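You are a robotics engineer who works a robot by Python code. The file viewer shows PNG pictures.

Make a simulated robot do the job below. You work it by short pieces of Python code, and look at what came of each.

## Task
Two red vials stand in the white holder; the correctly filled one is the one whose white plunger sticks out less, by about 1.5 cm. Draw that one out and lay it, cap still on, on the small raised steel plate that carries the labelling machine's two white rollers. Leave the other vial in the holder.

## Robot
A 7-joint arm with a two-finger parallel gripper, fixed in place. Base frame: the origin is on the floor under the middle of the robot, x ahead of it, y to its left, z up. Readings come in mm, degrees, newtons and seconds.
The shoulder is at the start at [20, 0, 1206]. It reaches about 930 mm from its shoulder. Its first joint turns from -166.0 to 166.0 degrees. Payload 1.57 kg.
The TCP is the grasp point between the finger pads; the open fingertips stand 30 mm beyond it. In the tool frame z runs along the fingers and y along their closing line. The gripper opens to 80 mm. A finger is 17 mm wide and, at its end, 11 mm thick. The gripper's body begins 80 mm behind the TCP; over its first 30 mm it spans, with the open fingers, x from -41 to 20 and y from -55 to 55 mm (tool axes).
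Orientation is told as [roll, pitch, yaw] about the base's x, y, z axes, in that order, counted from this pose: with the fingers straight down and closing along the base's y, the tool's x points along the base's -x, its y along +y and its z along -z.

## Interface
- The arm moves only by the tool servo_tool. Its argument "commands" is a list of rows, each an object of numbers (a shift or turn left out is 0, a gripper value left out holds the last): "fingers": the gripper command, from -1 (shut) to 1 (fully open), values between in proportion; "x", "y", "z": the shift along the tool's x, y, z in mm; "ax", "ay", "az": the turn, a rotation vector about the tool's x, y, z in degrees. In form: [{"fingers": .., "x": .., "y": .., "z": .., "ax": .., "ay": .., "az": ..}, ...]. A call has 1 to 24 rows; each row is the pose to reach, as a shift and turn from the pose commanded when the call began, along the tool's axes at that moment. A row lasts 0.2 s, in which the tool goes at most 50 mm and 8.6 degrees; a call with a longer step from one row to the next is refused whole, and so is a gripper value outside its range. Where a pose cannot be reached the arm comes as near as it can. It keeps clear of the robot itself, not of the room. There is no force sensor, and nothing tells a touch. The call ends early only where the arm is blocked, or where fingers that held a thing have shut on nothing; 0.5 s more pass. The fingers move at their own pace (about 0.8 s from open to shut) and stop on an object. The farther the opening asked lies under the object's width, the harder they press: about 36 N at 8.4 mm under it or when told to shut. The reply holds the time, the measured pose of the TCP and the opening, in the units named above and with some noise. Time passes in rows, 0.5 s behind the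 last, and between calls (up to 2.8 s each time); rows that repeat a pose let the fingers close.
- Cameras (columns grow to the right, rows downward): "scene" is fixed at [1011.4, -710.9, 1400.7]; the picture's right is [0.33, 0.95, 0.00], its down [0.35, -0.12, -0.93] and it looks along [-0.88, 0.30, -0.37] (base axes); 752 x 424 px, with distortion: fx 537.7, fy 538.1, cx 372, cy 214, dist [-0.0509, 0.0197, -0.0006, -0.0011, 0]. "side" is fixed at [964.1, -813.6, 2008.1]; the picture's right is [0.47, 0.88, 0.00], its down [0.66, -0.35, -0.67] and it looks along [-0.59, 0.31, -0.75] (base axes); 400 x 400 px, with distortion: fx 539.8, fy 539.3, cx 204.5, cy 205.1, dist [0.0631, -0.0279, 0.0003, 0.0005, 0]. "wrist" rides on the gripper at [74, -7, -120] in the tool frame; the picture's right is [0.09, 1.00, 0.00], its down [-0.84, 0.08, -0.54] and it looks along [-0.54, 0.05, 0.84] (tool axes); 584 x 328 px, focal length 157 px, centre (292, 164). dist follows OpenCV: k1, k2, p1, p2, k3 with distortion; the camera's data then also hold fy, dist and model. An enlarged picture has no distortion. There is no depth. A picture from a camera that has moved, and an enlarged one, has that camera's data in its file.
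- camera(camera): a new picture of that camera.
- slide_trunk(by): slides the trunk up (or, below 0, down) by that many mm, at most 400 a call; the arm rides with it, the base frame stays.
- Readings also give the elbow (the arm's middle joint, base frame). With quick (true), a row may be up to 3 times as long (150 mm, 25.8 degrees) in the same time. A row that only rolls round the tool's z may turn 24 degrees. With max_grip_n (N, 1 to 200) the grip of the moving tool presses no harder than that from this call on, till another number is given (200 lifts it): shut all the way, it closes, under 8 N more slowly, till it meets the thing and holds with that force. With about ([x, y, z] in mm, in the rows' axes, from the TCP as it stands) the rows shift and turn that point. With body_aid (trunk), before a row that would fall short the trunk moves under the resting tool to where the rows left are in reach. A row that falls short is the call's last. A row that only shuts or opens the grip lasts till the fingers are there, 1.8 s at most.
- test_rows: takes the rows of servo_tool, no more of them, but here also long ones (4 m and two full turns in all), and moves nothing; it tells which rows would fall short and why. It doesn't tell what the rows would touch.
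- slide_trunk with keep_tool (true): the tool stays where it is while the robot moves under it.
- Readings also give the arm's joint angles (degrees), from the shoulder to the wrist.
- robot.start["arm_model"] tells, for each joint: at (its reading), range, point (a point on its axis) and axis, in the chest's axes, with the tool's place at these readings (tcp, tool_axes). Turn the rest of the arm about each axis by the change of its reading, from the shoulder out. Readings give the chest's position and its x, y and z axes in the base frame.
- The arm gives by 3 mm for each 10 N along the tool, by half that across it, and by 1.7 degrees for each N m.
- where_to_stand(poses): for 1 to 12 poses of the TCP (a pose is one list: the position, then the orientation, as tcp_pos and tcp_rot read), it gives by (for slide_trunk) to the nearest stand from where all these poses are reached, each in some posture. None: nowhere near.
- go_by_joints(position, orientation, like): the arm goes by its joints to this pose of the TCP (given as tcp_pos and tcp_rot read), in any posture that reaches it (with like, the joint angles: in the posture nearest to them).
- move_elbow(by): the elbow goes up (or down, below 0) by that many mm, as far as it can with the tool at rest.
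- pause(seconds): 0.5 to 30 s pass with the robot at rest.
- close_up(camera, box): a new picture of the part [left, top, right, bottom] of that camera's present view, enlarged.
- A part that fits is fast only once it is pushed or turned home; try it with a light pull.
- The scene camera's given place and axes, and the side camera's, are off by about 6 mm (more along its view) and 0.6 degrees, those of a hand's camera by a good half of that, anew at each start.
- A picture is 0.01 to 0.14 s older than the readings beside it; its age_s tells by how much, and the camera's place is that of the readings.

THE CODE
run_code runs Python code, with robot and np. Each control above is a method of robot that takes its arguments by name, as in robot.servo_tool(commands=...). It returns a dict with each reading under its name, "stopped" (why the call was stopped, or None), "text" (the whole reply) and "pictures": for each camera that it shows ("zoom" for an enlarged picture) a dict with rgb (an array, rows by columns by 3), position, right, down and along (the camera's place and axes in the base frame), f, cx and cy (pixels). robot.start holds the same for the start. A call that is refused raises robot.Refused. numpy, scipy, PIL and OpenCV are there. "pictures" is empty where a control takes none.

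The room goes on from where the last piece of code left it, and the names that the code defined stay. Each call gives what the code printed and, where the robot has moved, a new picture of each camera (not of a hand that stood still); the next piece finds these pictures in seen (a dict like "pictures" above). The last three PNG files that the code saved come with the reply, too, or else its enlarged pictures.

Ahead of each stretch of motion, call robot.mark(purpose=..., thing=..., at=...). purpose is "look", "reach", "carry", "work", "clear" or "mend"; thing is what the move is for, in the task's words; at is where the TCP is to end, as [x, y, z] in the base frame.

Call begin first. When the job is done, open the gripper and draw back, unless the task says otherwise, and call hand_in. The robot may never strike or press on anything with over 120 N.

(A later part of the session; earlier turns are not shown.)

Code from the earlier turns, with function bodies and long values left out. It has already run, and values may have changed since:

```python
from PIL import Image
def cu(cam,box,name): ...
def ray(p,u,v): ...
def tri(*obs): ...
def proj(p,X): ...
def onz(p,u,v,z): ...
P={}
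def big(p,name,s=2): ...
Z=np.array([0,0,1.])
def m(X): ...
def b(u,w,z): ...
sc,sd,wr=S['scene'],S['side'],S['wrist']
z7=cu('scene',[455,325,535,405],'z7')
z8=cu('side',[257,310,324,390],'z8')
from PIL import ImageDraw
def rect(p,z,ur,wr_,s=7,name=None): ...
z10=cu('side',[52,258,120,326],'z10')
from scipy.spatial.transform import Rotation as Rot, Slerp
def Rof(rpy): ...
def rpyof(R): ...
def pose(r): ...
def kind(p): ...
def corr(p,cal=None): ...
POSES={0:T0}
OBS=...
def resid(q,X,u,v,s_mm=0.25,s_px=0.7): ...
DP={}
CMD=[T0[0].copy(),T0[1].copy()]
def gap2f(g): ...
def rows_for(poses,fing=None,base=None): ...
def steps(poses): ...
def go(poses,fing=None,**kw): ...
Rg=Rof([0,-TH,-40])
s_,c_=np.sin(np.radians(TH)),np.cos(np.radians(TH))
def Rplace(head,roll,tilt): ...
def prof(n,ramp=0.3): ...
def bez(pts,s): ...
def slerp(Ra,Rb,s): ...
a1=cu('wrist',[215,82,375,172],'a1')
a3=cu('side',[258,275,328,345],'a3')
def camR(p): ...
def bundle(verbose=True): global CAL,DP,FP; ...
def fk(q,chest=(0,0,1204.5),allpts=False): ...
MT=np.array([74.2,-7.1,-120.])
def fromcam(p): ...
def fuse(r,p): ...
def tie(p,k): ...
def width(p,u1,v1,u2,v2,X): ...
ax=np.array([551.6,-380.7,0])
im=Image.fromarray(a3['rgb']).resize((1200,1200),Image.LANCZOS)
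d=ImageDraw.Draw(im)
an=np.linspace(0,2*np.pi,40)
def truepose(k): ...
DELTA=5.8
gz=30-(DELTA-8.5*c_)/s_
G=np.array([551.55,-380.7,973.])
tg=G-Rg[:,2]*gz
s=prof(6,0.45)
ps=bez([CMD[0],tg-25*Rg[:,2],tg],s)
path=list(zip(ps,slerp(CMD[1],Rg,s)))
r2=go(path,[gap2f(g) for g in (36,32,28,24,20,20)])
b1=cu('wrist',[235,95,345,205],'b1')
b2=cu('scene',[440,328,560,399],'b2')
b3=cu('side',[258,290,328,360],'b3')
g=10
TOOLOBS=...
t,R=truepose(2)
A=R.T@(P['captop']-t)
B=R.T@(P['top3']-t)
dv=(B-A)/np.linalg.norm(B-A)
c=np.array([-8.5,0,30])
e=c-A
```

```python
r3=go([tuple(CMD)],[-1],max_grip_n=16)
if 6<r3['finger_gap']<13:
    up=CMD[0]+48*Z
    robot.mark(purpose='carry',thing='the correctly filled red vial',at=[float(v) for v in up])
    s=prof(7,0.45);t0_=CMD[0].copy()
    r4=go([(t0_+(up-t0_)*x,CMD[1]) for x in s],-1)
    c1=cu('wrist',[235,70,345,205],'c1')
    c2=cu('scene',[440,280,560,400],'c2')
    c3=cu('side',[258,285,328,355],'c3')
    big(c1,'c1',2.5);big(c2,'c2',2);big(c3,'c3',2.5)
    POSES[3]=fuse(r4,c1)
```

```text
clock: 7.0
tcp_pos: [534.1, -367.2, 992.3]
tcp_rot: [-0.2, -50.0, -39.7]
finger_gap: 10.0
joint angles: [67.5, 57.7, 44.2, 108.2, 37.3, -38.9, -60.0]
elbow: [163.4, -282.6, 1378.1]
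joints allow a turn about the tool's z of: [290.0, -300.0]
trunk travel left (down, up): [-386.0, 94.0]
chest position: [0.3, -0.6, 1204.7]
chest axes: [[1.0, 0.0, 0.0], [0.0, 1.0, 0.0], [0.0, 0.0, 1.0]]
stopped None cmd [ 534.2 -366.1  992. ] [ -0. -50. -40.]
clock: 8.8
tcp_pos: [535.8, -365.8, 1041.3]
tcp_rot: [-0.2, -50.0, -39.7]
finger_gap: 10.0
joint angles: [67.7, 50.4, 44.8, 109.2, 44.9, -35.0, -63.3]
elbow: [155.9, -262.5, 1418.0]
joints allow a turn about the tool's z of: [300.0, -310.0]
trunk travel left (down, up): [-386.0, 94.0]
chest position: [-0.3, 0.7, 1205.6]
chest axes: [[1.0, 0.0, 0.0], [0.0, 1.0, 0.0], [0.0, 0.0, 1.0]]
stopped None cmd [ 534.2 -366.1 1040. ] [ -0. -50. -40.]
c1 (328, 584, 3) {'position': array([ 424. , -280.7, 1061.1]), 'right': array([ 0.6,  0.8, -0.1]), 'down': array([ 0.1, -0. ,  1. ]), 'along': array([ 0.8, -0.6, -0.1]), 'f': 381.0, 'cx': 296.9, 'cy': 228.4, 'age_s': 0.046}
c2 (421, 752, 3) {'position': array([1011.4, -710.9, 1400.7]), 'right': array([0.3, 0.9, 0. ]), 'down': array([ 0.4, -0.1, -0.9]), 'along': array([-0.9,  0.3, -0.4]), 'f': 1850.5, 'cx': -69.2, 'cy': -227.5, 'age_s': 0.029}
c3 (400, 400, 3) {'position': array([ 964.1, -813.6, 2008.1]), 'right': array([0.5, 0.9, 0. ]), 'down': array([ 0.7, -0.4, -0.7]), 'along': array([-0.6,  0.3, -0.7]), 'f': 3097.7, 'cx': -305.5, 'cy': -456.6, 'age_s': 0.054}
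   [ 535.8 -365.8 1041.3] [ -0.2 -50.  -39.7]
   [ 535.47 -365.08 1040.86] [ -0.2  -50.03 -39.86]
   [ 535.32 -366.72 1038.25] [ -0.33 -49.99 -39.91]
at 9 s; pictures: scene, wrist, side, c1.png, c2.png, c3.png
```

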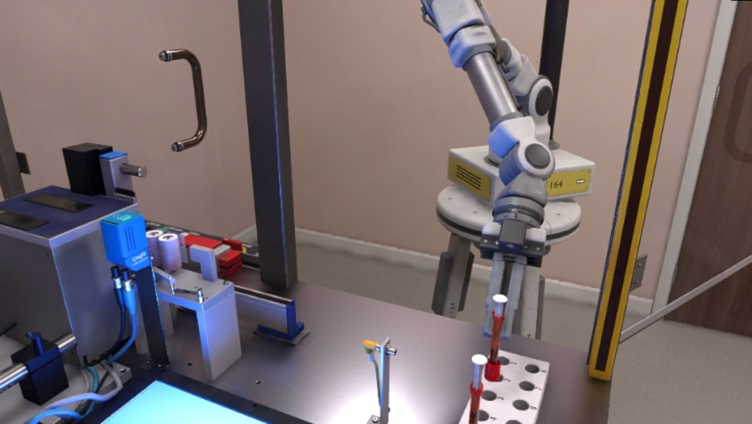

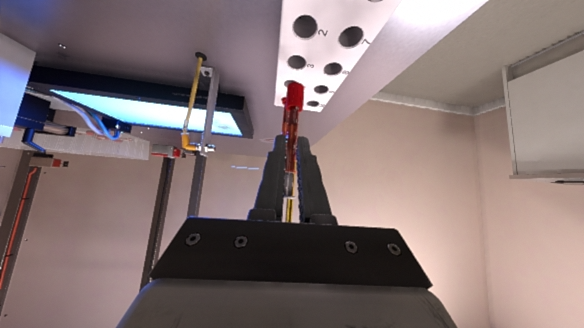

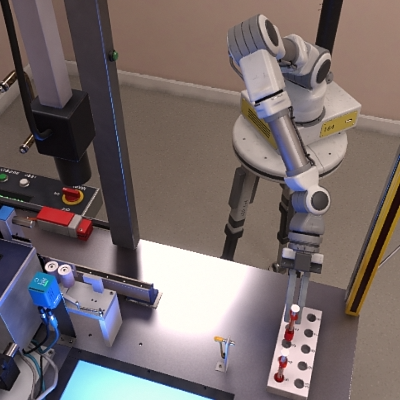

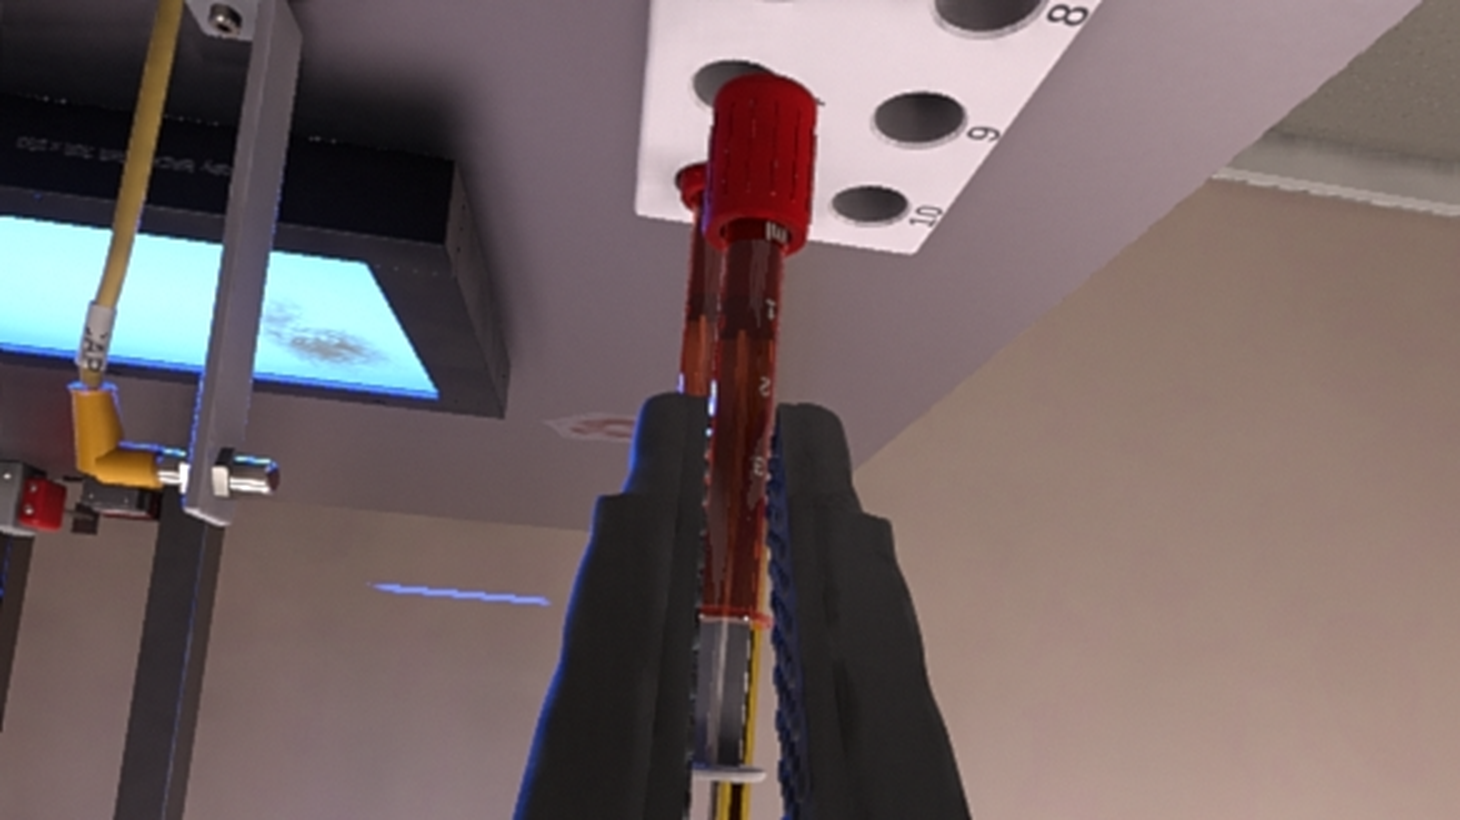

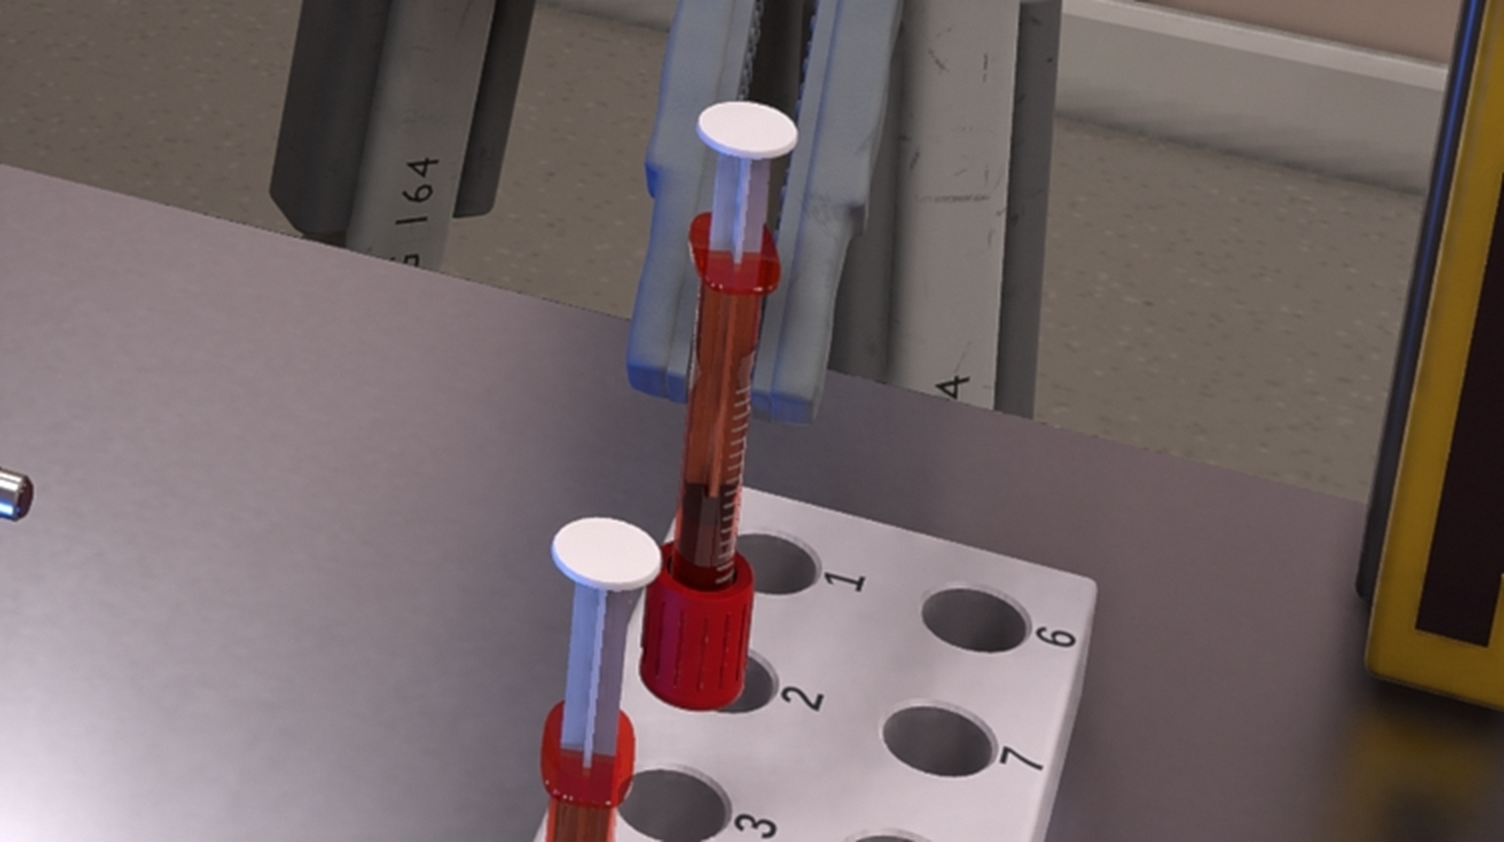

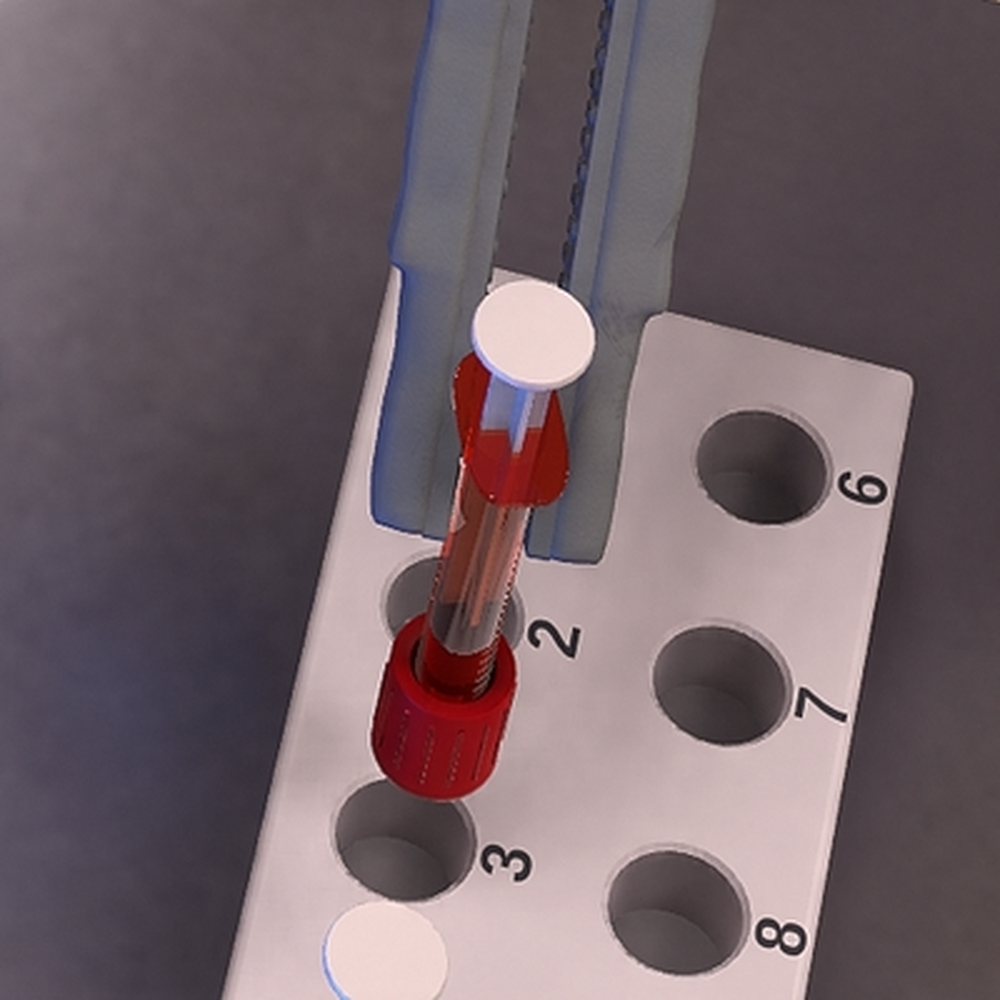

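```python
tie(c1,3)
OBS['h9']+=[(c1,919/2.5,121/2.5)];OBS['h10']+=[(c1,869/2.5,206/2.5)]
OBS['top3b']=[(c2,747.5/2,127/2),(c3,534/2.5,332/2.5)]
OBS['fl3b']=[(c2,735/2,254/2),(c3,511/2.5,428/2.5)]
OBS['captopb']=[(c1,757/2.5,236/2.5),(c2,702/2,568/2),(c3,455/2.5,666/2.5)]
g=5
TOOLOBS+=[(3,(8.5,g,30),c1,780/2.5,404/2.5),(3,(-8.5,g,30),c3,528/2.5,555/2.5)]
bundle(False)
t,R=truepose(3)
for n in('captopb','fl3b','top3b'): print(n,P[n],R.T@(P[n]-t))
# cap length from the wrist and scene silhouettes
dv=(P['captopb']-P['top3b']);dv/=np.linalg.norm(dv)
for L in (22,24,26):
    c=P['captopb']+dv*L+np.stack([9*np.cos(an),9*np.sin(an),0*an],1)
    print(L,proj(corr(c1),c)[:,1].min()*2.5,proj(corr(c2),c)[:,1].max()*2)
X,e=tri((corr(sc),778/2,678/2),(corr(sd),690/3,1007/3));print('sensor top',m(X));SENS=X
GT=np.array([0,0,29.3])
Rp=Rplace(2,8,0)
Gh=b(-205,730,1085)
G0=CMD[0]+CMD[1]@GT
s=prof(22,0.25)
gs=bez([G0,G0+b(-25,-15,85),b(-90,715,1125),Gh],s);Rs=slerp(CMD[1],Rp,s)
path=[(g_-R_@GT,R_) for g_,R_ in zip(gs,Rs)];print(steps(path))
for t,R in path:
    print('cap',m(t+R@[48.4,0,69.6]),'thumb',m(t+R@[-42,0,-5.6]),'cam',m(t+R@MT),'wrist',m(t-225*R[:,2]),round(np.linalg.norm(t-225*R[:,2]-[20,0,1205])))
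print(robot.test_rows(commands=rows_for(path,-1))['text'])
print(robot.test_rows(commands=rows_for(path+[(b(-273,734,1037)-Rp@GT,Rp)],-1))['text'])
```

```text
[[  2.78  -1.92 -13.32  -0.09   0.63   0.11]
 [  1.64  -0.56   3.98   0.26   0.37  -0.07]
 [  0.19   2.61   4.18  -0.07   0.21   0.05]] [-0.37  0.93  0.2 ] {0: array([-0.03,  0.07,  0.03,  0.04,  0.02,  0.06]), 1: array([ 0.23, -0.36,  0.13,  0.01, -0.03, -0.03]), 2: array([ 0.02,  0.11, -0.21, -0.03, -0.  , -0.02]), 3: array([-0.3 ,  0.07, -0.03,  0.02,  0.02,  0.02])} 19.92437759920254
[]
captopb [ 552.8 -380.2  983.6] [28.9  0.3 53.9]
fl3b [ 552.5 -380.3 1050.4] [-22.2  -0.1  10.8]
top3b [ 552.5 -380.4 1076. ] [-41.9  -0.3  -5.6]
22 86.31485854474391 700.1589977343431
24 75.34622767003341 709.0849534003187
26 64.41215974338171 717.9912381690488
sensor top [   8.8  730.1 1029. ]
[[ 1.4  6.2 12.  17.2 20.7 21.7 21.5 21.2 21.  20.7 20.6 20.4 20.3 20.2 20.1 20.1 20.1 18.9 15.5 10.7  5.5  1.2]
 [ 0.4  1.8  3.5  5.1  6.2  6.6  6.7  6.7  6.7  6.7  6.7  6.7  6.7  6.7  6.7  6.7  6.6  6.2  5.1  3.5  1.8  0.4]]
cap [120.1 658.3 959.4] thumb [ 120.7  659.2 1077. ] cam [  98.8  498.2 1062.2] wrist [ 103.5  465.4 1186.7] 460
cap [116.8 656.5 964.9] thumb [ 119.9  659.3 1082.4] cam [  95.   498.4 1070.8] wrist [ 101.8  467.6 1195.6] 462
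cap [109.  653.7 975.2] thumb [ 117.1  660.  1092.4] cam [  86.5  499.8 1086.9] wrist [  97.5  472.6 1212.3] 466
cap [ 95.  651.3 988.9] thumb [ 110.5  662.4 1104.9] cam [  72.2  503.8 1108.9] wrist [  89.6  481.7 1234.6] 475
cap [  75.2  650.4 1003.3] thumb [  99.9  666.8 1117.1] cam [  53.1  511.2 1132.9] wrist [  78.5  494.9 1258.1] 488
cap [  52.   651.4 1016.3] thumb [  86.6  672.6 1126.6] cam [  32.   521.5 1155.5] wrist [  66.2  510.7 1279.2] 505
cap [  27.7  653.8 1027.4] thumb [  72.2  679.  1133.3] cam [  11.1  533.6 1175.5] wrist [  54.3  527.7 1296.7] 523
cap [   2.9  657.2 1037.1] thumb [  57.   685.4 1137.5] cam [  -9.1  547.  1193.2] wrist [  43.1  545.3 1310.9] 542
cap [ -22.2  661.4 1045.7] thumb [  41.3  691.8 1139.8] cam [ -28.3  561.3 1208.8] wrist [  32.9  563.  1322.1] 561
cap [ -47.3  666.4 1053.4] thumb [  25.2  698.  1140.4] cam [ -46.4  576.4 1222.4] wrist [  23.6  580.5 1330.4] 580
cap [ -72.3  672.  1060.3] thumb [   8.6  703.8 1139.4] cam [ -63.4  591.9 1234. ] wrist [  15.1  597.7 1335.9] 598
cap [ -97.1  678.1 1066.5] thumb [  -8.3  709.1 1137.2] cam [ -79.2  607.7 1243.7] wrist [   7.3  614.2 1338.8] 615
cap [-121.5  684.7 1072. ] thumb [ -25.7  713.9 1133.7] cam [ -93.8  623.5 1251.3] wrist [   0.2  629.8 1339.1] 630
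cap [-145.5  691.7 1076.8] thumb [ -43.5  718.1 1129.1] cam [-107.4  639.1 1256.9] wrist [  -6.5  644.4 1336.7] 644
cap [-169.   698.9 1080.7] thumb [ -61.8  721.6 1123.5] cam [-119.9  654.4 1260.4] wrist [ -12.9  657.7 1331.9] 657
cap [-191.9  706.4 1083.8] thumb [ -80.6  724.5 1116.8] cam [-131.6  669.1 1261.6] wrist [ -19.2  669.6 1324.5] 667
cap [-214.2  713.9 1085.8] thumb [ -99.7  726.7 1109.2] cam [-142.3  683.  1260.6] wrist [ -25.4  679.8 1314.6] 676
cap [-234.5  720.8 1086.7] thumb [-118.   728.  1101.1] cam [-151.7  695.  1257.4] wrist [ -31.5  687.7 1303.1] 682
cap [-250.6  726.4 1086.5] thumb [-133.3  728.4 1093.7] cam [-158.9  704.1 1253.1] wrist [ -36.6  692.9 1292. ] 686
cap [-261.4  730.  1085.9] thumb [-143.9  728.3 1088.3] cam [-163.6  709.8 1249.2] wrist [ -40.3  695.8 1283.5] 688
cap [-266.8  731.8 1085.4] thumb [-149.2  728.2 1085.4] cam [-165.9  712.5 1247. ] wrist [ -42.2  697.  1278.9] 689
cap [-267.9  732.2 1085.2] thumb [-150.4  728.1 1084.7] cam [-166.4  713.1 1246.5] wrist [ -42.6  697.2 1277.9] 689
every row is in reach
every row is in reach
at 9 s; pictures: scene, wrist, side
```

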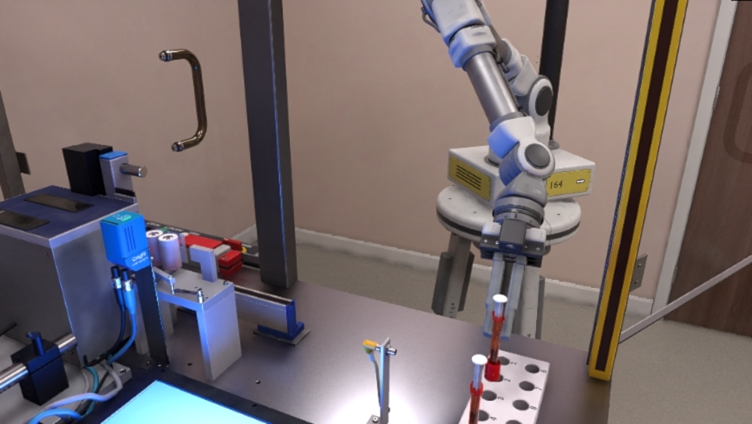

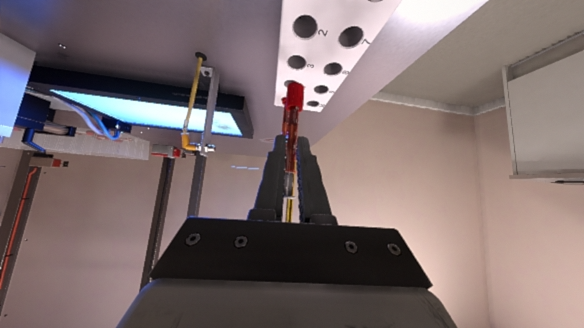

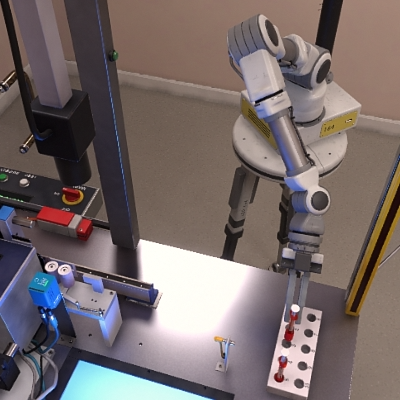

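```python
tp=b(-273,734,1037)-Rp@GT
robot.mark(purpose='carry',thing='the correctly filled red vial',at=[float(v) for v in tp])
r5=go(path,-1)
d1=cu('wrist',[215,60,375,200],'d1')
d2=cu('scene',[150,225,300,310],'d2')
d3=cu('side',[60,245,160,330],'d3')
big(d1,'d1',2.5);big(d2,'d2',2);big(d3,'d3',2.5)
POSES[4]=fuse(r5,d1)
```

```text
clock: 14.4
tcp_pos: [383.1, -645.6, 1109.5]
tcp_rot: [-10.8, 39.8, 40.0]
finger_gap: 9.9
joint angles: [38.9, 71.1, -40.4, 33.9, -1.4, 66.8, -93.1]
elbow: [276.6, -235.1, 1294.4]
joints allow a turn about the tool's z of: [280.0, -80.0]
trunk travel left (down, up): [-386.0, 94.0]
chest position: [-0.8, -0.4, 1206.6]
chest axes: [[1.0, 0.0, 0.0], [0.0, 1.0, 0.0], [0.0, 0.0, 1.0]]
stopped None cmd [ 381.8 -645.2 1107.2] [-10.4  39.5  40.3]
d1 (328, 584, 3) {'position': array([ 388. , -618.8, 1247.3]), 'right': array([-0.8,  0.6, -0.1]), 'down': array([ 0.6,  0.8, -0.1]), 'along': array([-0. , -0.2, -1. ]), 'f': 367.4, 'cx': 285.0, 'cy': 243.7, 'age_s': 0.05}
d2 (421, 752, 3) {'position': array([1011.4, -710.9, 1400.7]), 'right': array([0.3, 0.9, 0. ]), 'down': array([ 0.4, -0.1, -0.9]), 'along': array([-0.9,  0.3, -0.4]), 'f': 2634.4, 'cx': 1100.8, 'cy': -54.2, 'age_s': 0.034}
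d3 (400, 400, 3) {'position': array([ 964.1, -813.6, 2008.1]), 'right': array([0.5, 0.9, 0. ]), 'down': array([ 0.7, -0.4, -0.7]), 'along': array([-0.6,  0.3, -0.7]), 'f': 2169.4, 'cx': 578.0, 'cy': -130.3, 'age_s': 0.025}
   [ 383.1 -645.6 1109.5] [-10.8  39.8  40. ]
   [ 383.   -643.31 1108.27] [-10.81  39.93  40.08]
   [ 383.36 -644.95 1108.13] [-10.82  39.85  39.93]
at 14 s; pictures: scene, wrist, side, d1.png, d2.png, d3.png
```

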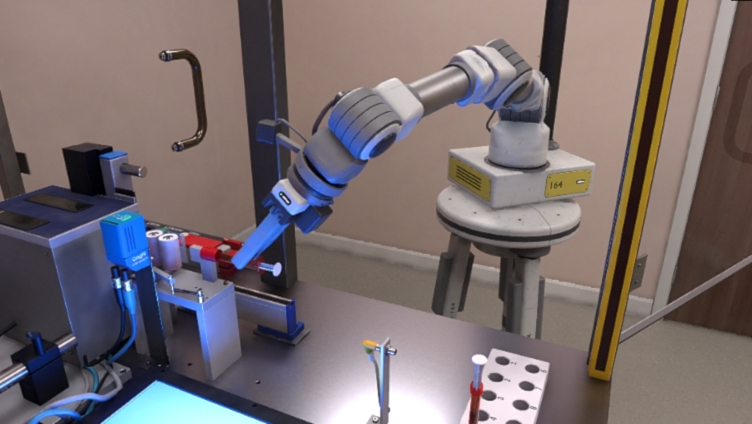

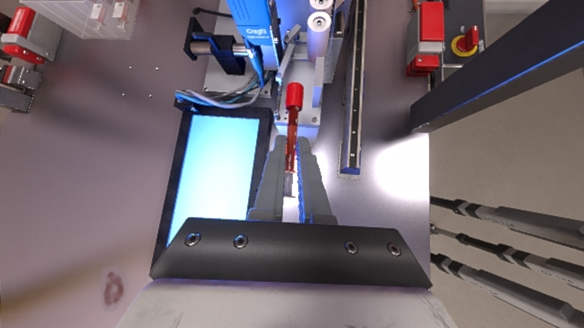

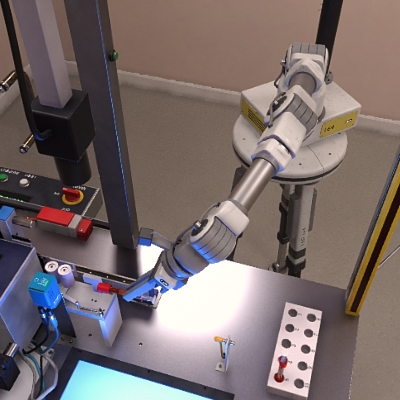

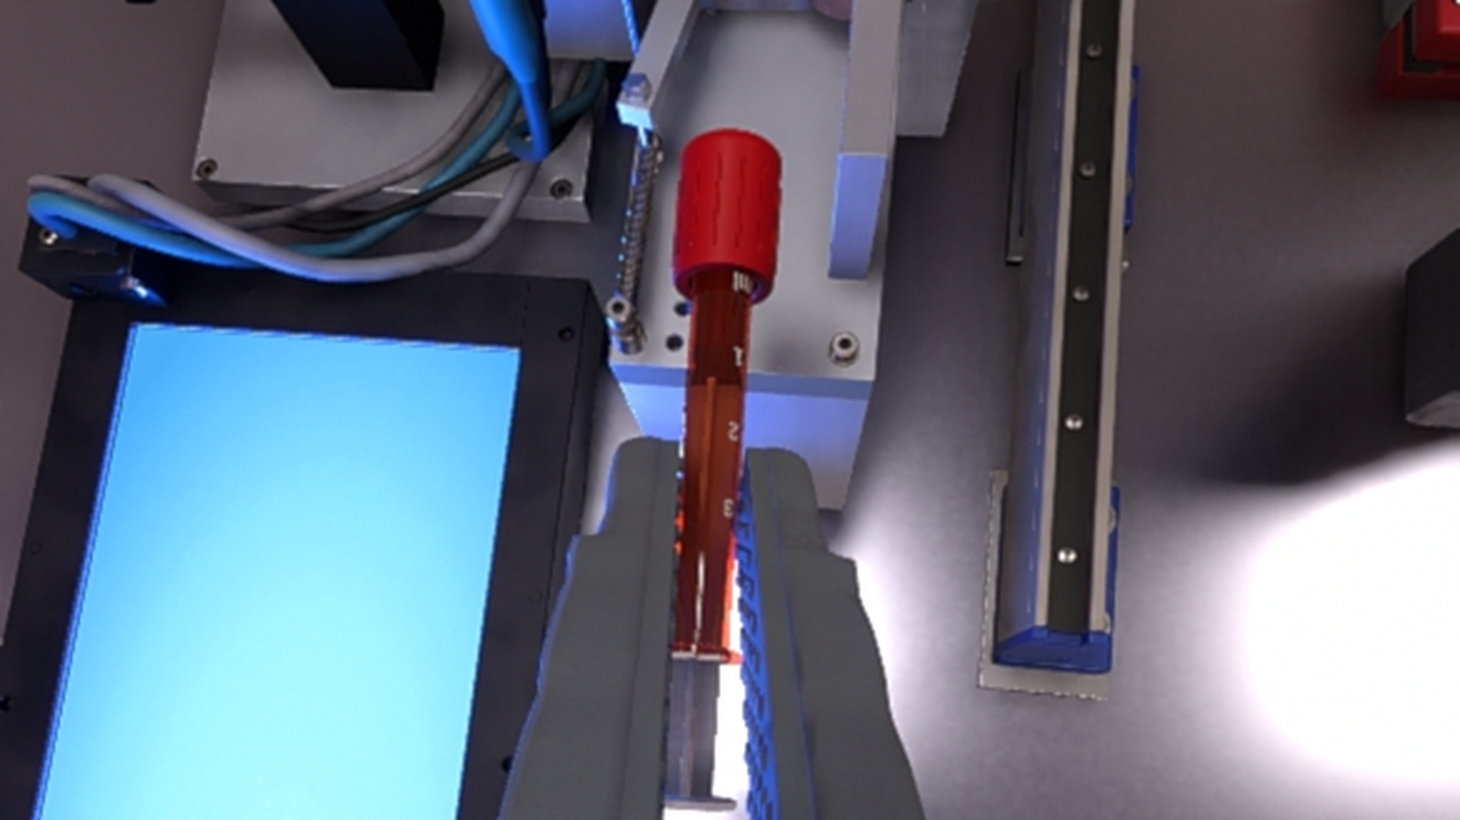

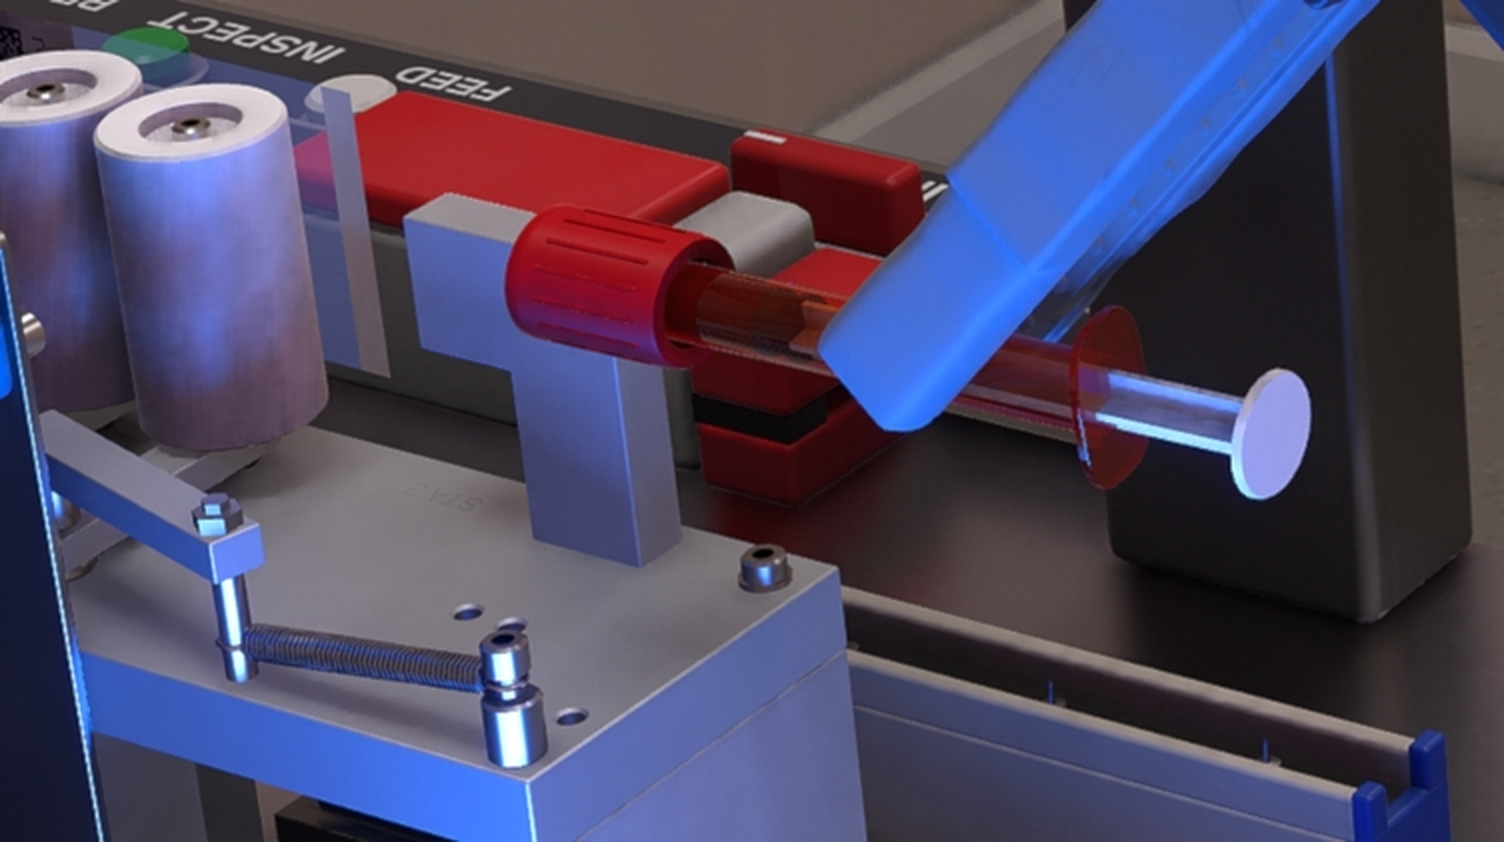

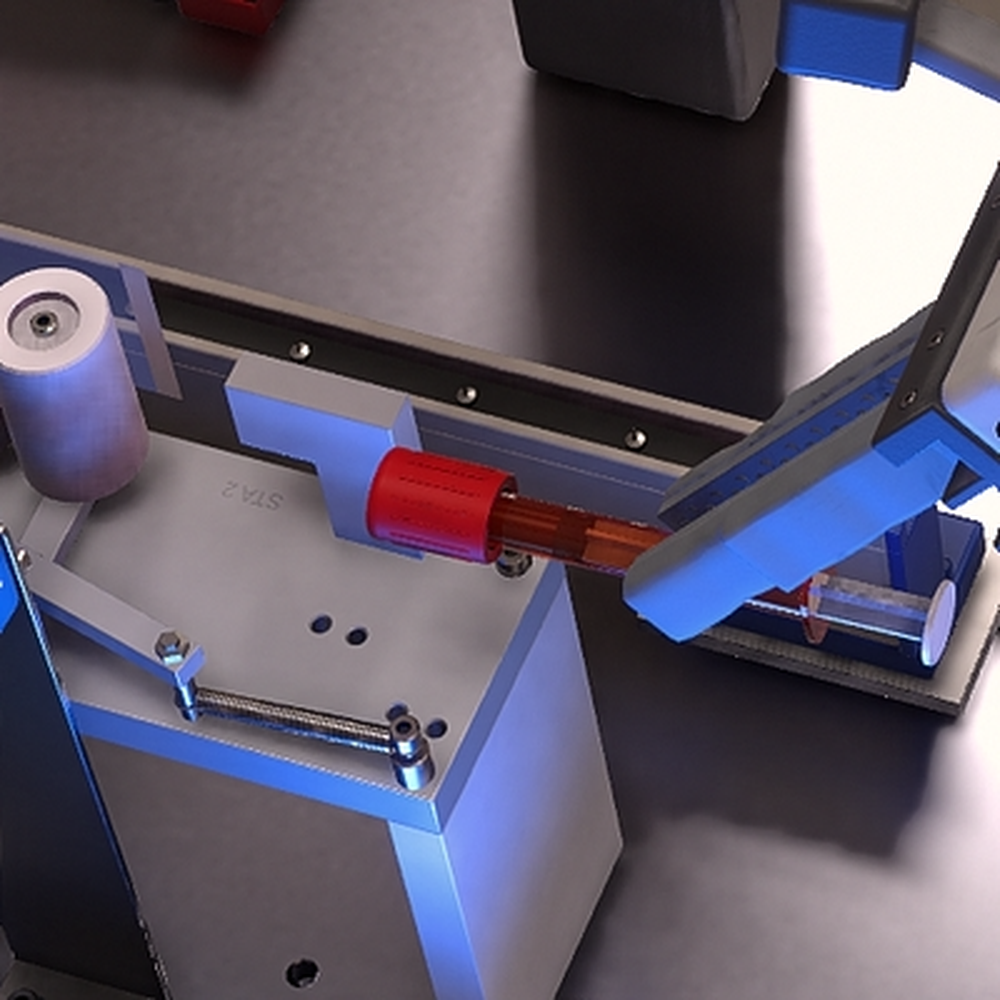

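```python
d4=cu('wrist',[255,10,345,85],'d4');d5=cu('wrist',[255,72,345,132],'d5')
big(d4,'d4',2.5);big(d5,'d5',2.5)
for p in (d1,d4,d5): tie(p,4)
OBS['plate_right']+=[(d1,875/2.5,380/2.5)];OBS['plate_near']+=[(d1,609/2.5,363/2.5)]
OBS['holeC']+=[(d1,674/2.5,342/2.5)];OBS['screw']+=[(d1,845/2.5,344/2.5)];OBS['post']+=[(d1,618/2.5,308/2.5)]
OBS['Ltop_b']+=[(d1,843/2.5,153/2.5)];OBS['Ltop_c']+=[(d1,887/2.5,155/2.5)];OBS['Lbot_b']+=[(d1,829/2.5,277/2.5)]
OBS['nut']+=[(d1,636/2.5,82/2.5)]
OBS['top3c']=[(d2,1275/2,434/2),(d3,939/2.5,623/2.5)]
OBS['captopc']=[(d2,695/2,303/2),(d1,723/2.5,284/2.5),(d3,501/2.5,519/2.5)]
OBS['fl3c']=[(d2,1109/2,397/2),(d1,702/2.5,654/2.5)]
bundle()
t,R=truepose(4)
for n in('captopc','fl3c','top3c'): print(n,m(P[n]),R.T@(P[n]-t))
```

```text
d4 (328, 584, 3) {'position': array([ 388. , -618.8, 1247.3]), 'right': array([-0.8,  0.6, -0.1]), 'down': array([ 0.6,  0.8, -0.1]), 'along': array([-0. , -0.2, -1. ]), 'f': 685.8, 'cx': 257.0, 'cy': 673.5, 'age_s': 0.05}
d5 (328, 584, 3) {'position': array([ 388. , -618.8, 1247.3]), 'right': array([-0.8,  0.6, -0.1]), 'down': array([ 0.6,  0.8, -0.1]), 'along': array([-0. , -0.2, -1. ]), 'f': 857.3, 'cx': 248.3, 'cy': 502.9, 'age_s': 0.05}
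h1 [ 495.5 -324.5  929.8] [120.9 579.8 929.8] [0.6 0.5 0.7]
h6 [ 525.1 -294.9  929.8] [162.8 579.8 929.8] [0.6 0.5 0.7]
h7 [ 553.4 -323.1  929.9] [162.8 619.7 929.9] [0.6 0.5 0.7]
h8 [ 581.9 -351.4  929.6] [163.  659.9 929.6] [0.6 0.5 0.6]
top3 [ 552.  -381.2 1027.4] [ 120.8  659.9 1027.4] [0.6 0.5 0.6]
top5 [ 608.3 -437.5 1041.5] [ 120.7  739.5 1041.5] [0.8 0.7 1. ]
holeC [ 349.  -710.9 1027.6] [-255.9  749.4 1027.6] [0.6 0.6 0.8]
screw [ 318.6 -681.3 1031.5] [-256.4  707.1 1031.5] [0.6 0.6 0.8]
post [ 357.  -718.1 1045.6] [-255.4  760.2 1045.6] [0.5 0.6 0.8]
plate_near [ 364.6 -717.2 1027.6] [-249.3  765.  1027.6] [0.6 0.6 0.8]
plate_right [ 317.8 -671.1 1027. ] [-249.8  699.2 1027. ] [0.7 0.6 0.9]
holeA [ 313.  -722.8 1026.9] [-289.8  732.5 1026.9] [1.1 0.6 1.1]
nut [ 321.8 -753.6 1054.8] [-305.3  760.4 1054.8] [0.7 0.6 0.9]
roller1 [ 255.5 -752.5 1084.7] [-351.5  712.7 1084.7] [1.2 0.6 1. ]
roller2 [ 235.1 -773.3 1084.7] [-380.6  713.  1084.7] [1.2 0.7 1.1]
Ltop_a [ 283.3 -724.3 1077. ] [-311.8  712.5 1077. ] [1.1 0.6 1. ]
Ltop_b [ 308.9 -698.  1076.5] [-275.1  712.  1076.5] [0.7 0.6 0.9]
Ltop_c [ 303.1 -692.  1077. ] [-275.   703.6 1077. ] [0.8 0.6 0.9]
Lbot_a [ 294.7 -712.5 1027.9] [-295.4  712.2 1027.9] [1.1 0.6 1.1]
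Lbot_b [ 309.2 -698.5 1027.9] [-275.3  712.5 1027.9] [0.8 0.6 0.9]
h9 [ 609.9 -379.5  930. ] [162.9 699.6 930. ] [0.6 0.6 0.7]
h10 [ 638.1 -407.7  930. ] [162.9 739.5 930. ] [0.7 0.6 0.7]
fl3 [ 552.3 -381.4 1002. ] [ 120.8  660.2 1002. ] [0.5 0.5 0.6]
captop [ 551.9 -380.7  933.8] [121.  659.5 933.8] [0.6 0.5 0.6]
top3b [ 552.6 -380.5 1076. ] [ 121.7  659.8 1076. ] [0.8 0.7 0.9]
fl3b [ 552.6 -380.4 1050.4] [ 121.8  659.7 1050.4] [0.8 0.7 1. ]
captopb [ 553.  -380.3  983.5] [122.1 659.9 983.5] [0.6 0.5 0.6]
top3c [ 409.8 -620.3 1086. ] [-148.8  728.4 1086. ] [0.9 0.6 0.9]
captopc [ 346.6 -687.9 1086.6] [-241.3  731.6 1086.6] [0.6 0.5 0.8]
fl3c [ 391.6 -638.6 1085.7] [-174.7  728.5 1085.7] [0.6 0.5 0.8]
[[  2.75  -2.29 -14.15  -0.12   0.61   0.11]
 [  2.12  -1.44   3.08   0.21   0.34  -0.08]
 [  0.16   2.6    4.17  -0.07   0.23   0.03]] [-0.37  0.94  0.27] {0: array([-0.14, -0.21,  0.2 ,  0.  ,  0.02,  0.07]), 1: array([ 0.32, -0.44,  0.13, -0.  , -0.03, -0.02]), 2: array([ 0.14,  0.01, -0.24, -0.03, -0.  , -0.02]), 3: array([-0.22,  0.02, -0.02,  0.02,  0.01,  0.02]), 4: array([-0.16,  0.48, -0.19,  0.02,  0.02, -0.03])} 23.0788822027937
[]
captopc [-241.3  731.6 1086.6] [29.  -0.2 53.7]
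fl3c [-174.7  728.5 1085.7] [-22.4   0.7  11. ]
top3c [-148.8  728.4 1086. ] [-42.   -0.1  -5.8]
at 14 s; pictures: d4.png, d5.png
```

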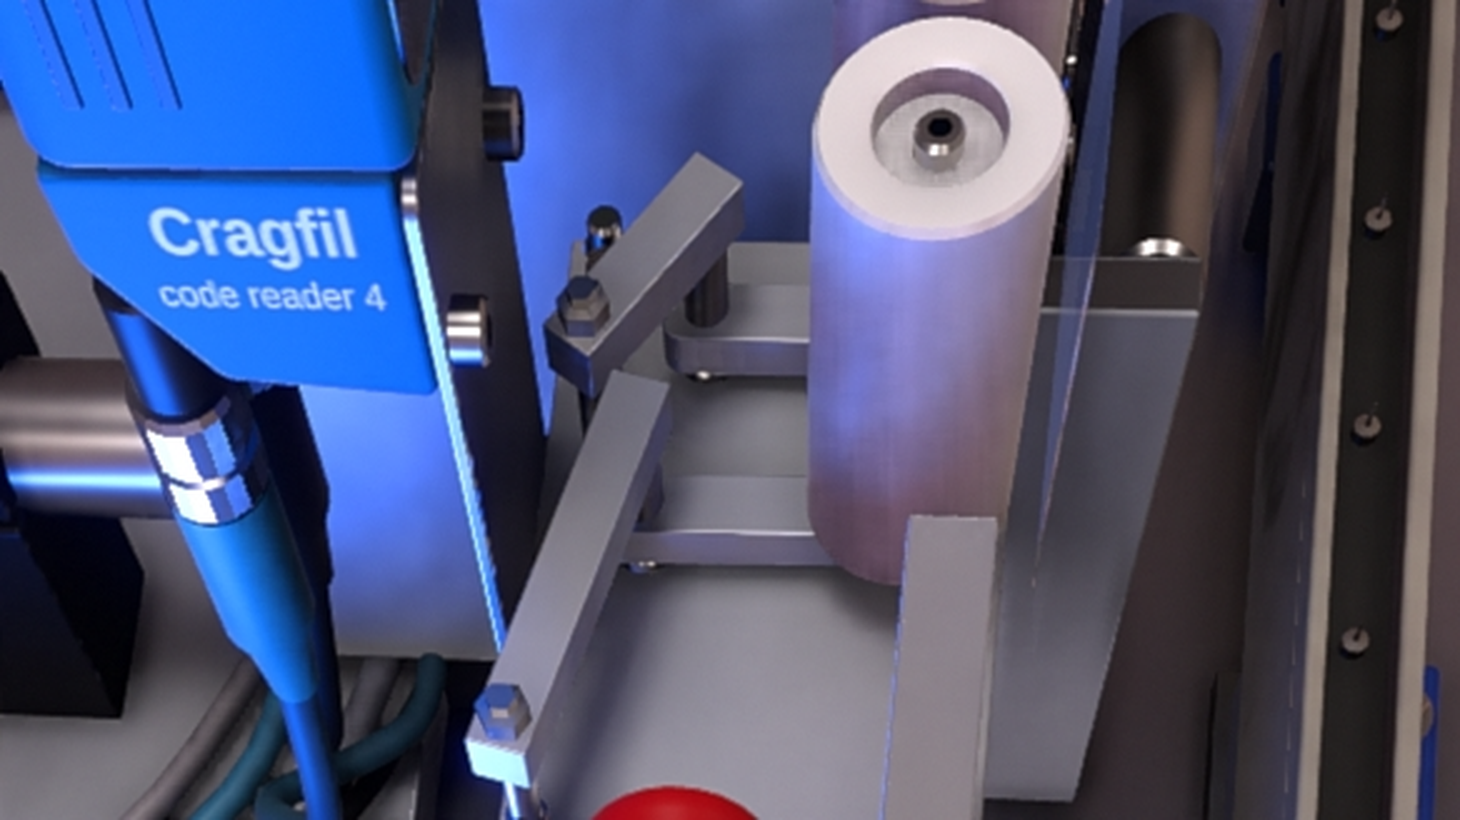

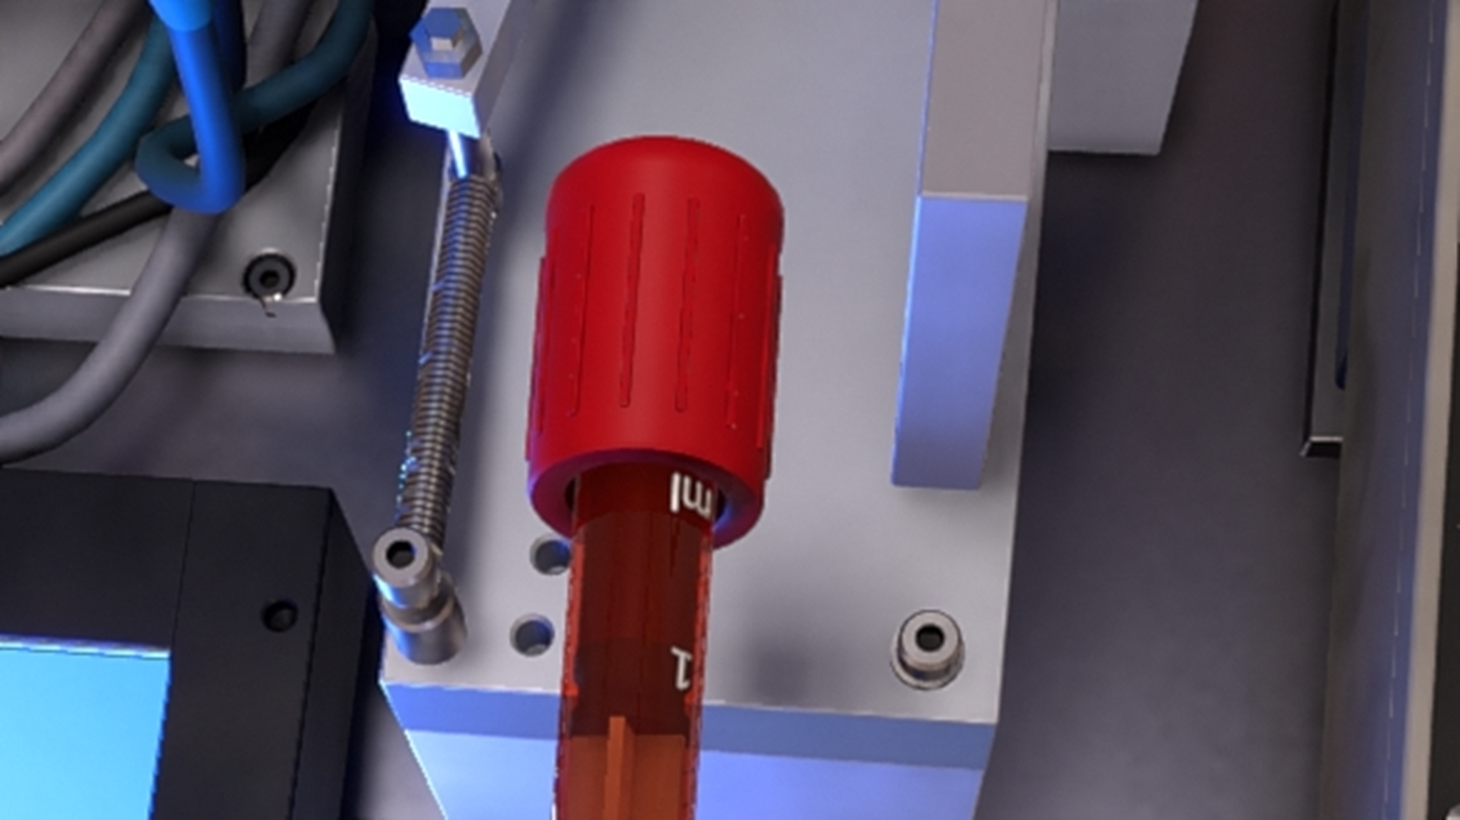

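```python
Xl,e=tri((corr(d4),527/2.5,755/2.5),(corr(d2),260/2,524/2),(corr(d3),201/2.5,648/2.5));print('lever near',m(Xl),e)
Xl2=onz(corr(d4),669/2.5,382/2.5,Xl[2]);print('lever far',m(Xl2))
print('bar',m(onz(corr(d4),740/2.5,531/2.5,1035)),m(onz(corr(d4),740/2.5,564/2.5,1030)))
print('roller r',m(onz(corr(d4),816/2.5,130/2.5,1085)),m(onz(corr(d4),935/2.5,237/2.5,1085)))
ZP=np.mean([P[n][2] for n in('holeC','plate_near','plate_right','holeA','Lbot_a','Lbot_b')]);print('plate z',ZP)
CT=np.array([29,0,53.8]);TT=np.array([-42,0,-5.7]);VD=(CT-TT)/np.linalg.norm(CT-TT);VN=np.cross([0,1,0],VD)
def ring(c,r): return c+r*(np.cos(an)[:,None]*np.array([0,1,0])+np.sin(an)[:,None]*VN)
cap=np.concatenate([ring(CT+VD*l,9.4) for l in np.linspace(0,24,9)])
barrel=np.concatenate([ring(CT-VD*l,5.4) for l in np.linspace(0,66,34)])
flange=ring(CT-VD*66,12)
def fingers(gap):
    pts=[]
    for sg in(-1,1):
        for z_ in np.arange(30,-50,-2.):
            th=11 if z_>2 else 14.5
            for x_ in np.linspace(-8.5,8.5,7):
                for y_ in (0,th/2,th): pts.append([x_,sg*(gap/2+y_),z_])
    return np.array(pts)
def dbox(p,lo,hi):
    q=np.maximum(np.array(lo)-p,p-np.array(hi));return np.linalg.norm(np.maximum(q,0),axis=1)+np.minimum(q.max(1),0)
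def dcyl(p,c,r,z0,z1):
    q=np.stack([np.linalg.norm(p[:,:2]-c,axis=1)-r,np.maximum(z0-p[:,2],p[:,2]-z1)],1);return np.linalg.norm(np.maximum(q,0),axis=1)+np.minimum(q.max(1),0)
la,lb=m(Xl),m(Xl2);le=(lb-la)/np.linalg.norm(lb-la);ln=np.array([le[1],-le[0],0]);ln*=np.sign(ln[1])
def clear(p):
    p=m(p);pl=np.stack([(p-la)@le,(p-la)@ln,p[:,2]],1)
    return {k:round(float(v.min()),1) for k,v in dict(plate=dbox(p,[-410,699,1015],[-249.5,765,ZP]),L=dbox(p,[-312,703,ZP],[-275,712.4,1077]),screw=dcyl(p,[-256.4,707],4.2,ZP,1031.7),post=dcyl(p,[-255.4,760.2],4,ZP,1046),
      spring=dbox(p,[-308,757.5,ZP],[-255,763,1041]),lever=dbox(pl,[0,0,la[2]-6],[55,7,la[2]]),roller=dcyl(p,[-351.5,712.7],14,1036,1086),bar=dbox(p,[-356,712,ZP],[-347,750,1035])).items() if v.min()<8}
def report(t,R,gap=16):
    for n,q in(('cap',cap),('barrel',barrel),('flange',flange),('f_shut',fingers(10)),('f_open',fingers(gap))): print('  ',n,clear(t+q@R.T))
    print('   reach',np.linalg.norm(t-225*R[:,2]-[20,0,1205.5]).round(1))
t4,R4=truepose(4);print('now reach',np.linalg.norm(t4-225*R4[:,2]-[20,0,1205.5]))
for head,roll,tilt,Gm in [(2,8,0,(-272,733.5,ZP+9.8)),(2,7,0,(-272,733.5,ZP+9.6)),(2,7,1,(-272,733.5,ZP+9.2))]:
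    R=Rplace(head,roll,tilt);print(head,roll,tilt,Gm);report(b(*Gm)-R@GT,R)
for q4 in (34,30,26,22,18,11):
    q=list(r5['joint angles']);q[3]=q4;pts=fk(q,allpts=True)[2];print(q4,np.linalg.norm(pts[5]-pts[1]))
```

```text
lever near [-300.8  757.6 1051.1] [0.3 0.2 0.4]
lever far [-353.3  745.1 1051.1]
bar [-346.9  735.9 1035. ] [-346.3  735.9 1030. ]
roller r [-349.9  726.8 1085. ] [-337.2  713.3 1085. ]
plate z 1027.4941110346397
now reach 688.56071550258
2 8 0 (-272, 733.5, np.float64(1037.2941110346396))
   cap {'plate': 0.3, 'lever': 6.6, 'roller': 8.0}
   barrel {'plate': 4.2}
   flange {'plate': 5.3}
   f_shut {'plate': 1.6, 'L': 3.8, 'screw': 8.0, 'spring': 7.5}
   f_open {'plate': 1.2, 'L': 0.9, 'screw': 5.6, 'post': 5.1, 'spring': 4.6}
   reach 698.1
2 7 0 (-272, 733.5, np.float64(1037.0941110346396))
   cap {'plate': 0.1, 'lever': 6.7, 'roller': 8.0}
   barrel {'plate': 4.0}
   flange {'plate': 5.3}
   f_shut {'plate': 1.7, 'L': 4.0, 'post': 7.9, 'spring': 7.6}
   f_open {'plate': 1.3, 'L': 1.1, 'screw': 5.6, 'post': 5.0, 'spring': 4.6}
   reach 701.4
2 7 1 (-272, 733.5, np.float64(1036.6941110346397))
   cap {'plate': 0.3, 'lever': 6.4, 'roller': 8.0}
   barrel {'plate': 3.3}
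   flange {'plate': 5.1}
   f_shut {'plate': 1.2, 'L': 4.0, 'screw': 7.8, 'post': 7.9, 'spring': 7.6}
   f_open {'plate': 0.8, 'L': 1.2, 'screw': 5.3, 'post': 5.0, 'spring': 4.6}
   reach 700.5
34 689.462648755765
30 693.8973283802051
26 697.487311335113
22 700.2282128582398
18 702.1166853955169
11 703.364006608099
at 14 s; pictures: none, as the robot has not moved
```

```python
CMD[0],CMD[1]=truepose(4)
Rp=Rplace(3,8,0.7);Gf=b(-272.5,734.7,ZP+9.3)
G0=CMD[0]+CMD[1]@GT;G1=Gf+b(1,0,4)
s=prof(10,0.45)
gs=bez([G0,G1+b(18,0,24),G1],s);Rs=slerp(CMD[1],Rp,s)
path=[(g_-R_@GT,R_) for g_,R_ in zip(gs,Rs)];print(steps(path))
allp=np.concatenate([cap,barrel,flange,fingers(10)])
cl=[clear(t+allp@R.T) for t,R in path];print(cl)
report(Gf-Rp@GT,Rp,15)
tx_=robot.test_rows(commands=rows_for(path+[(Gf-Rp@GT,Rp)],-1))['text'];print(tx_)
if 'every row' in tx_ and min([min(c.values()) for c in cl if c])>3:
    robot.mark(purpose='carry',thing='the correctly filled red vial',at=[float(v) for v in Gf-Rp@GT])
    r6=go(path,-1)
    e1=cu('wrist',[245,65,345,180],'e1')
    e2=cu('scene',[150,245,260,307],'e2')
    e3=cu('side',[60,265,135,335],'e3')
    big(e1,'e1',2.5);big(e2,'e2',2);big(e3,'e3',2.5)
    POSES[5]=fuse(r6,e1)
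```

```text
[[ 1.1  4.9  9.2 12.5 13.7 13.7 12.5  9.2  4.9  1.1]
 [ 0.   0.1  0.1  0.2  0.2  0.2  0.2  0.1  0.1  0. ]]
[{}, {}, {}, {}, {}, {}, {'post': 5.9, 'lever': 5.4}, {'L': 5.9, 'post': 6.2, 'spring': 6.5, 'lever': 3.6}, {'plate': 5.1, 'L': 5.3, 'post': 6.8, 'spring': 6.5, 'lever': 3.0}, {'plate': 4.2, 'L': 5.1, 'post': 6.9, 'spring': 6.5, 'lever': 3.2}]
   cap {'plate': 0.2, 'lever': 4.6}
   barrel {'plate': 3.5}
   flange {'plate': 4.5}
   f_shut {'plate': 1.1, 'L': 4.9, 'post': 7.1, 'spring': 6.5}
   f_open {'plate': 0.7, 'L': 2.5, 'screw': 6.8, 'post': 4.7, 'spring': 4.0}
   reach 696.0
every row is in reach
at 14 s; pictures: scene, wrist, side
```

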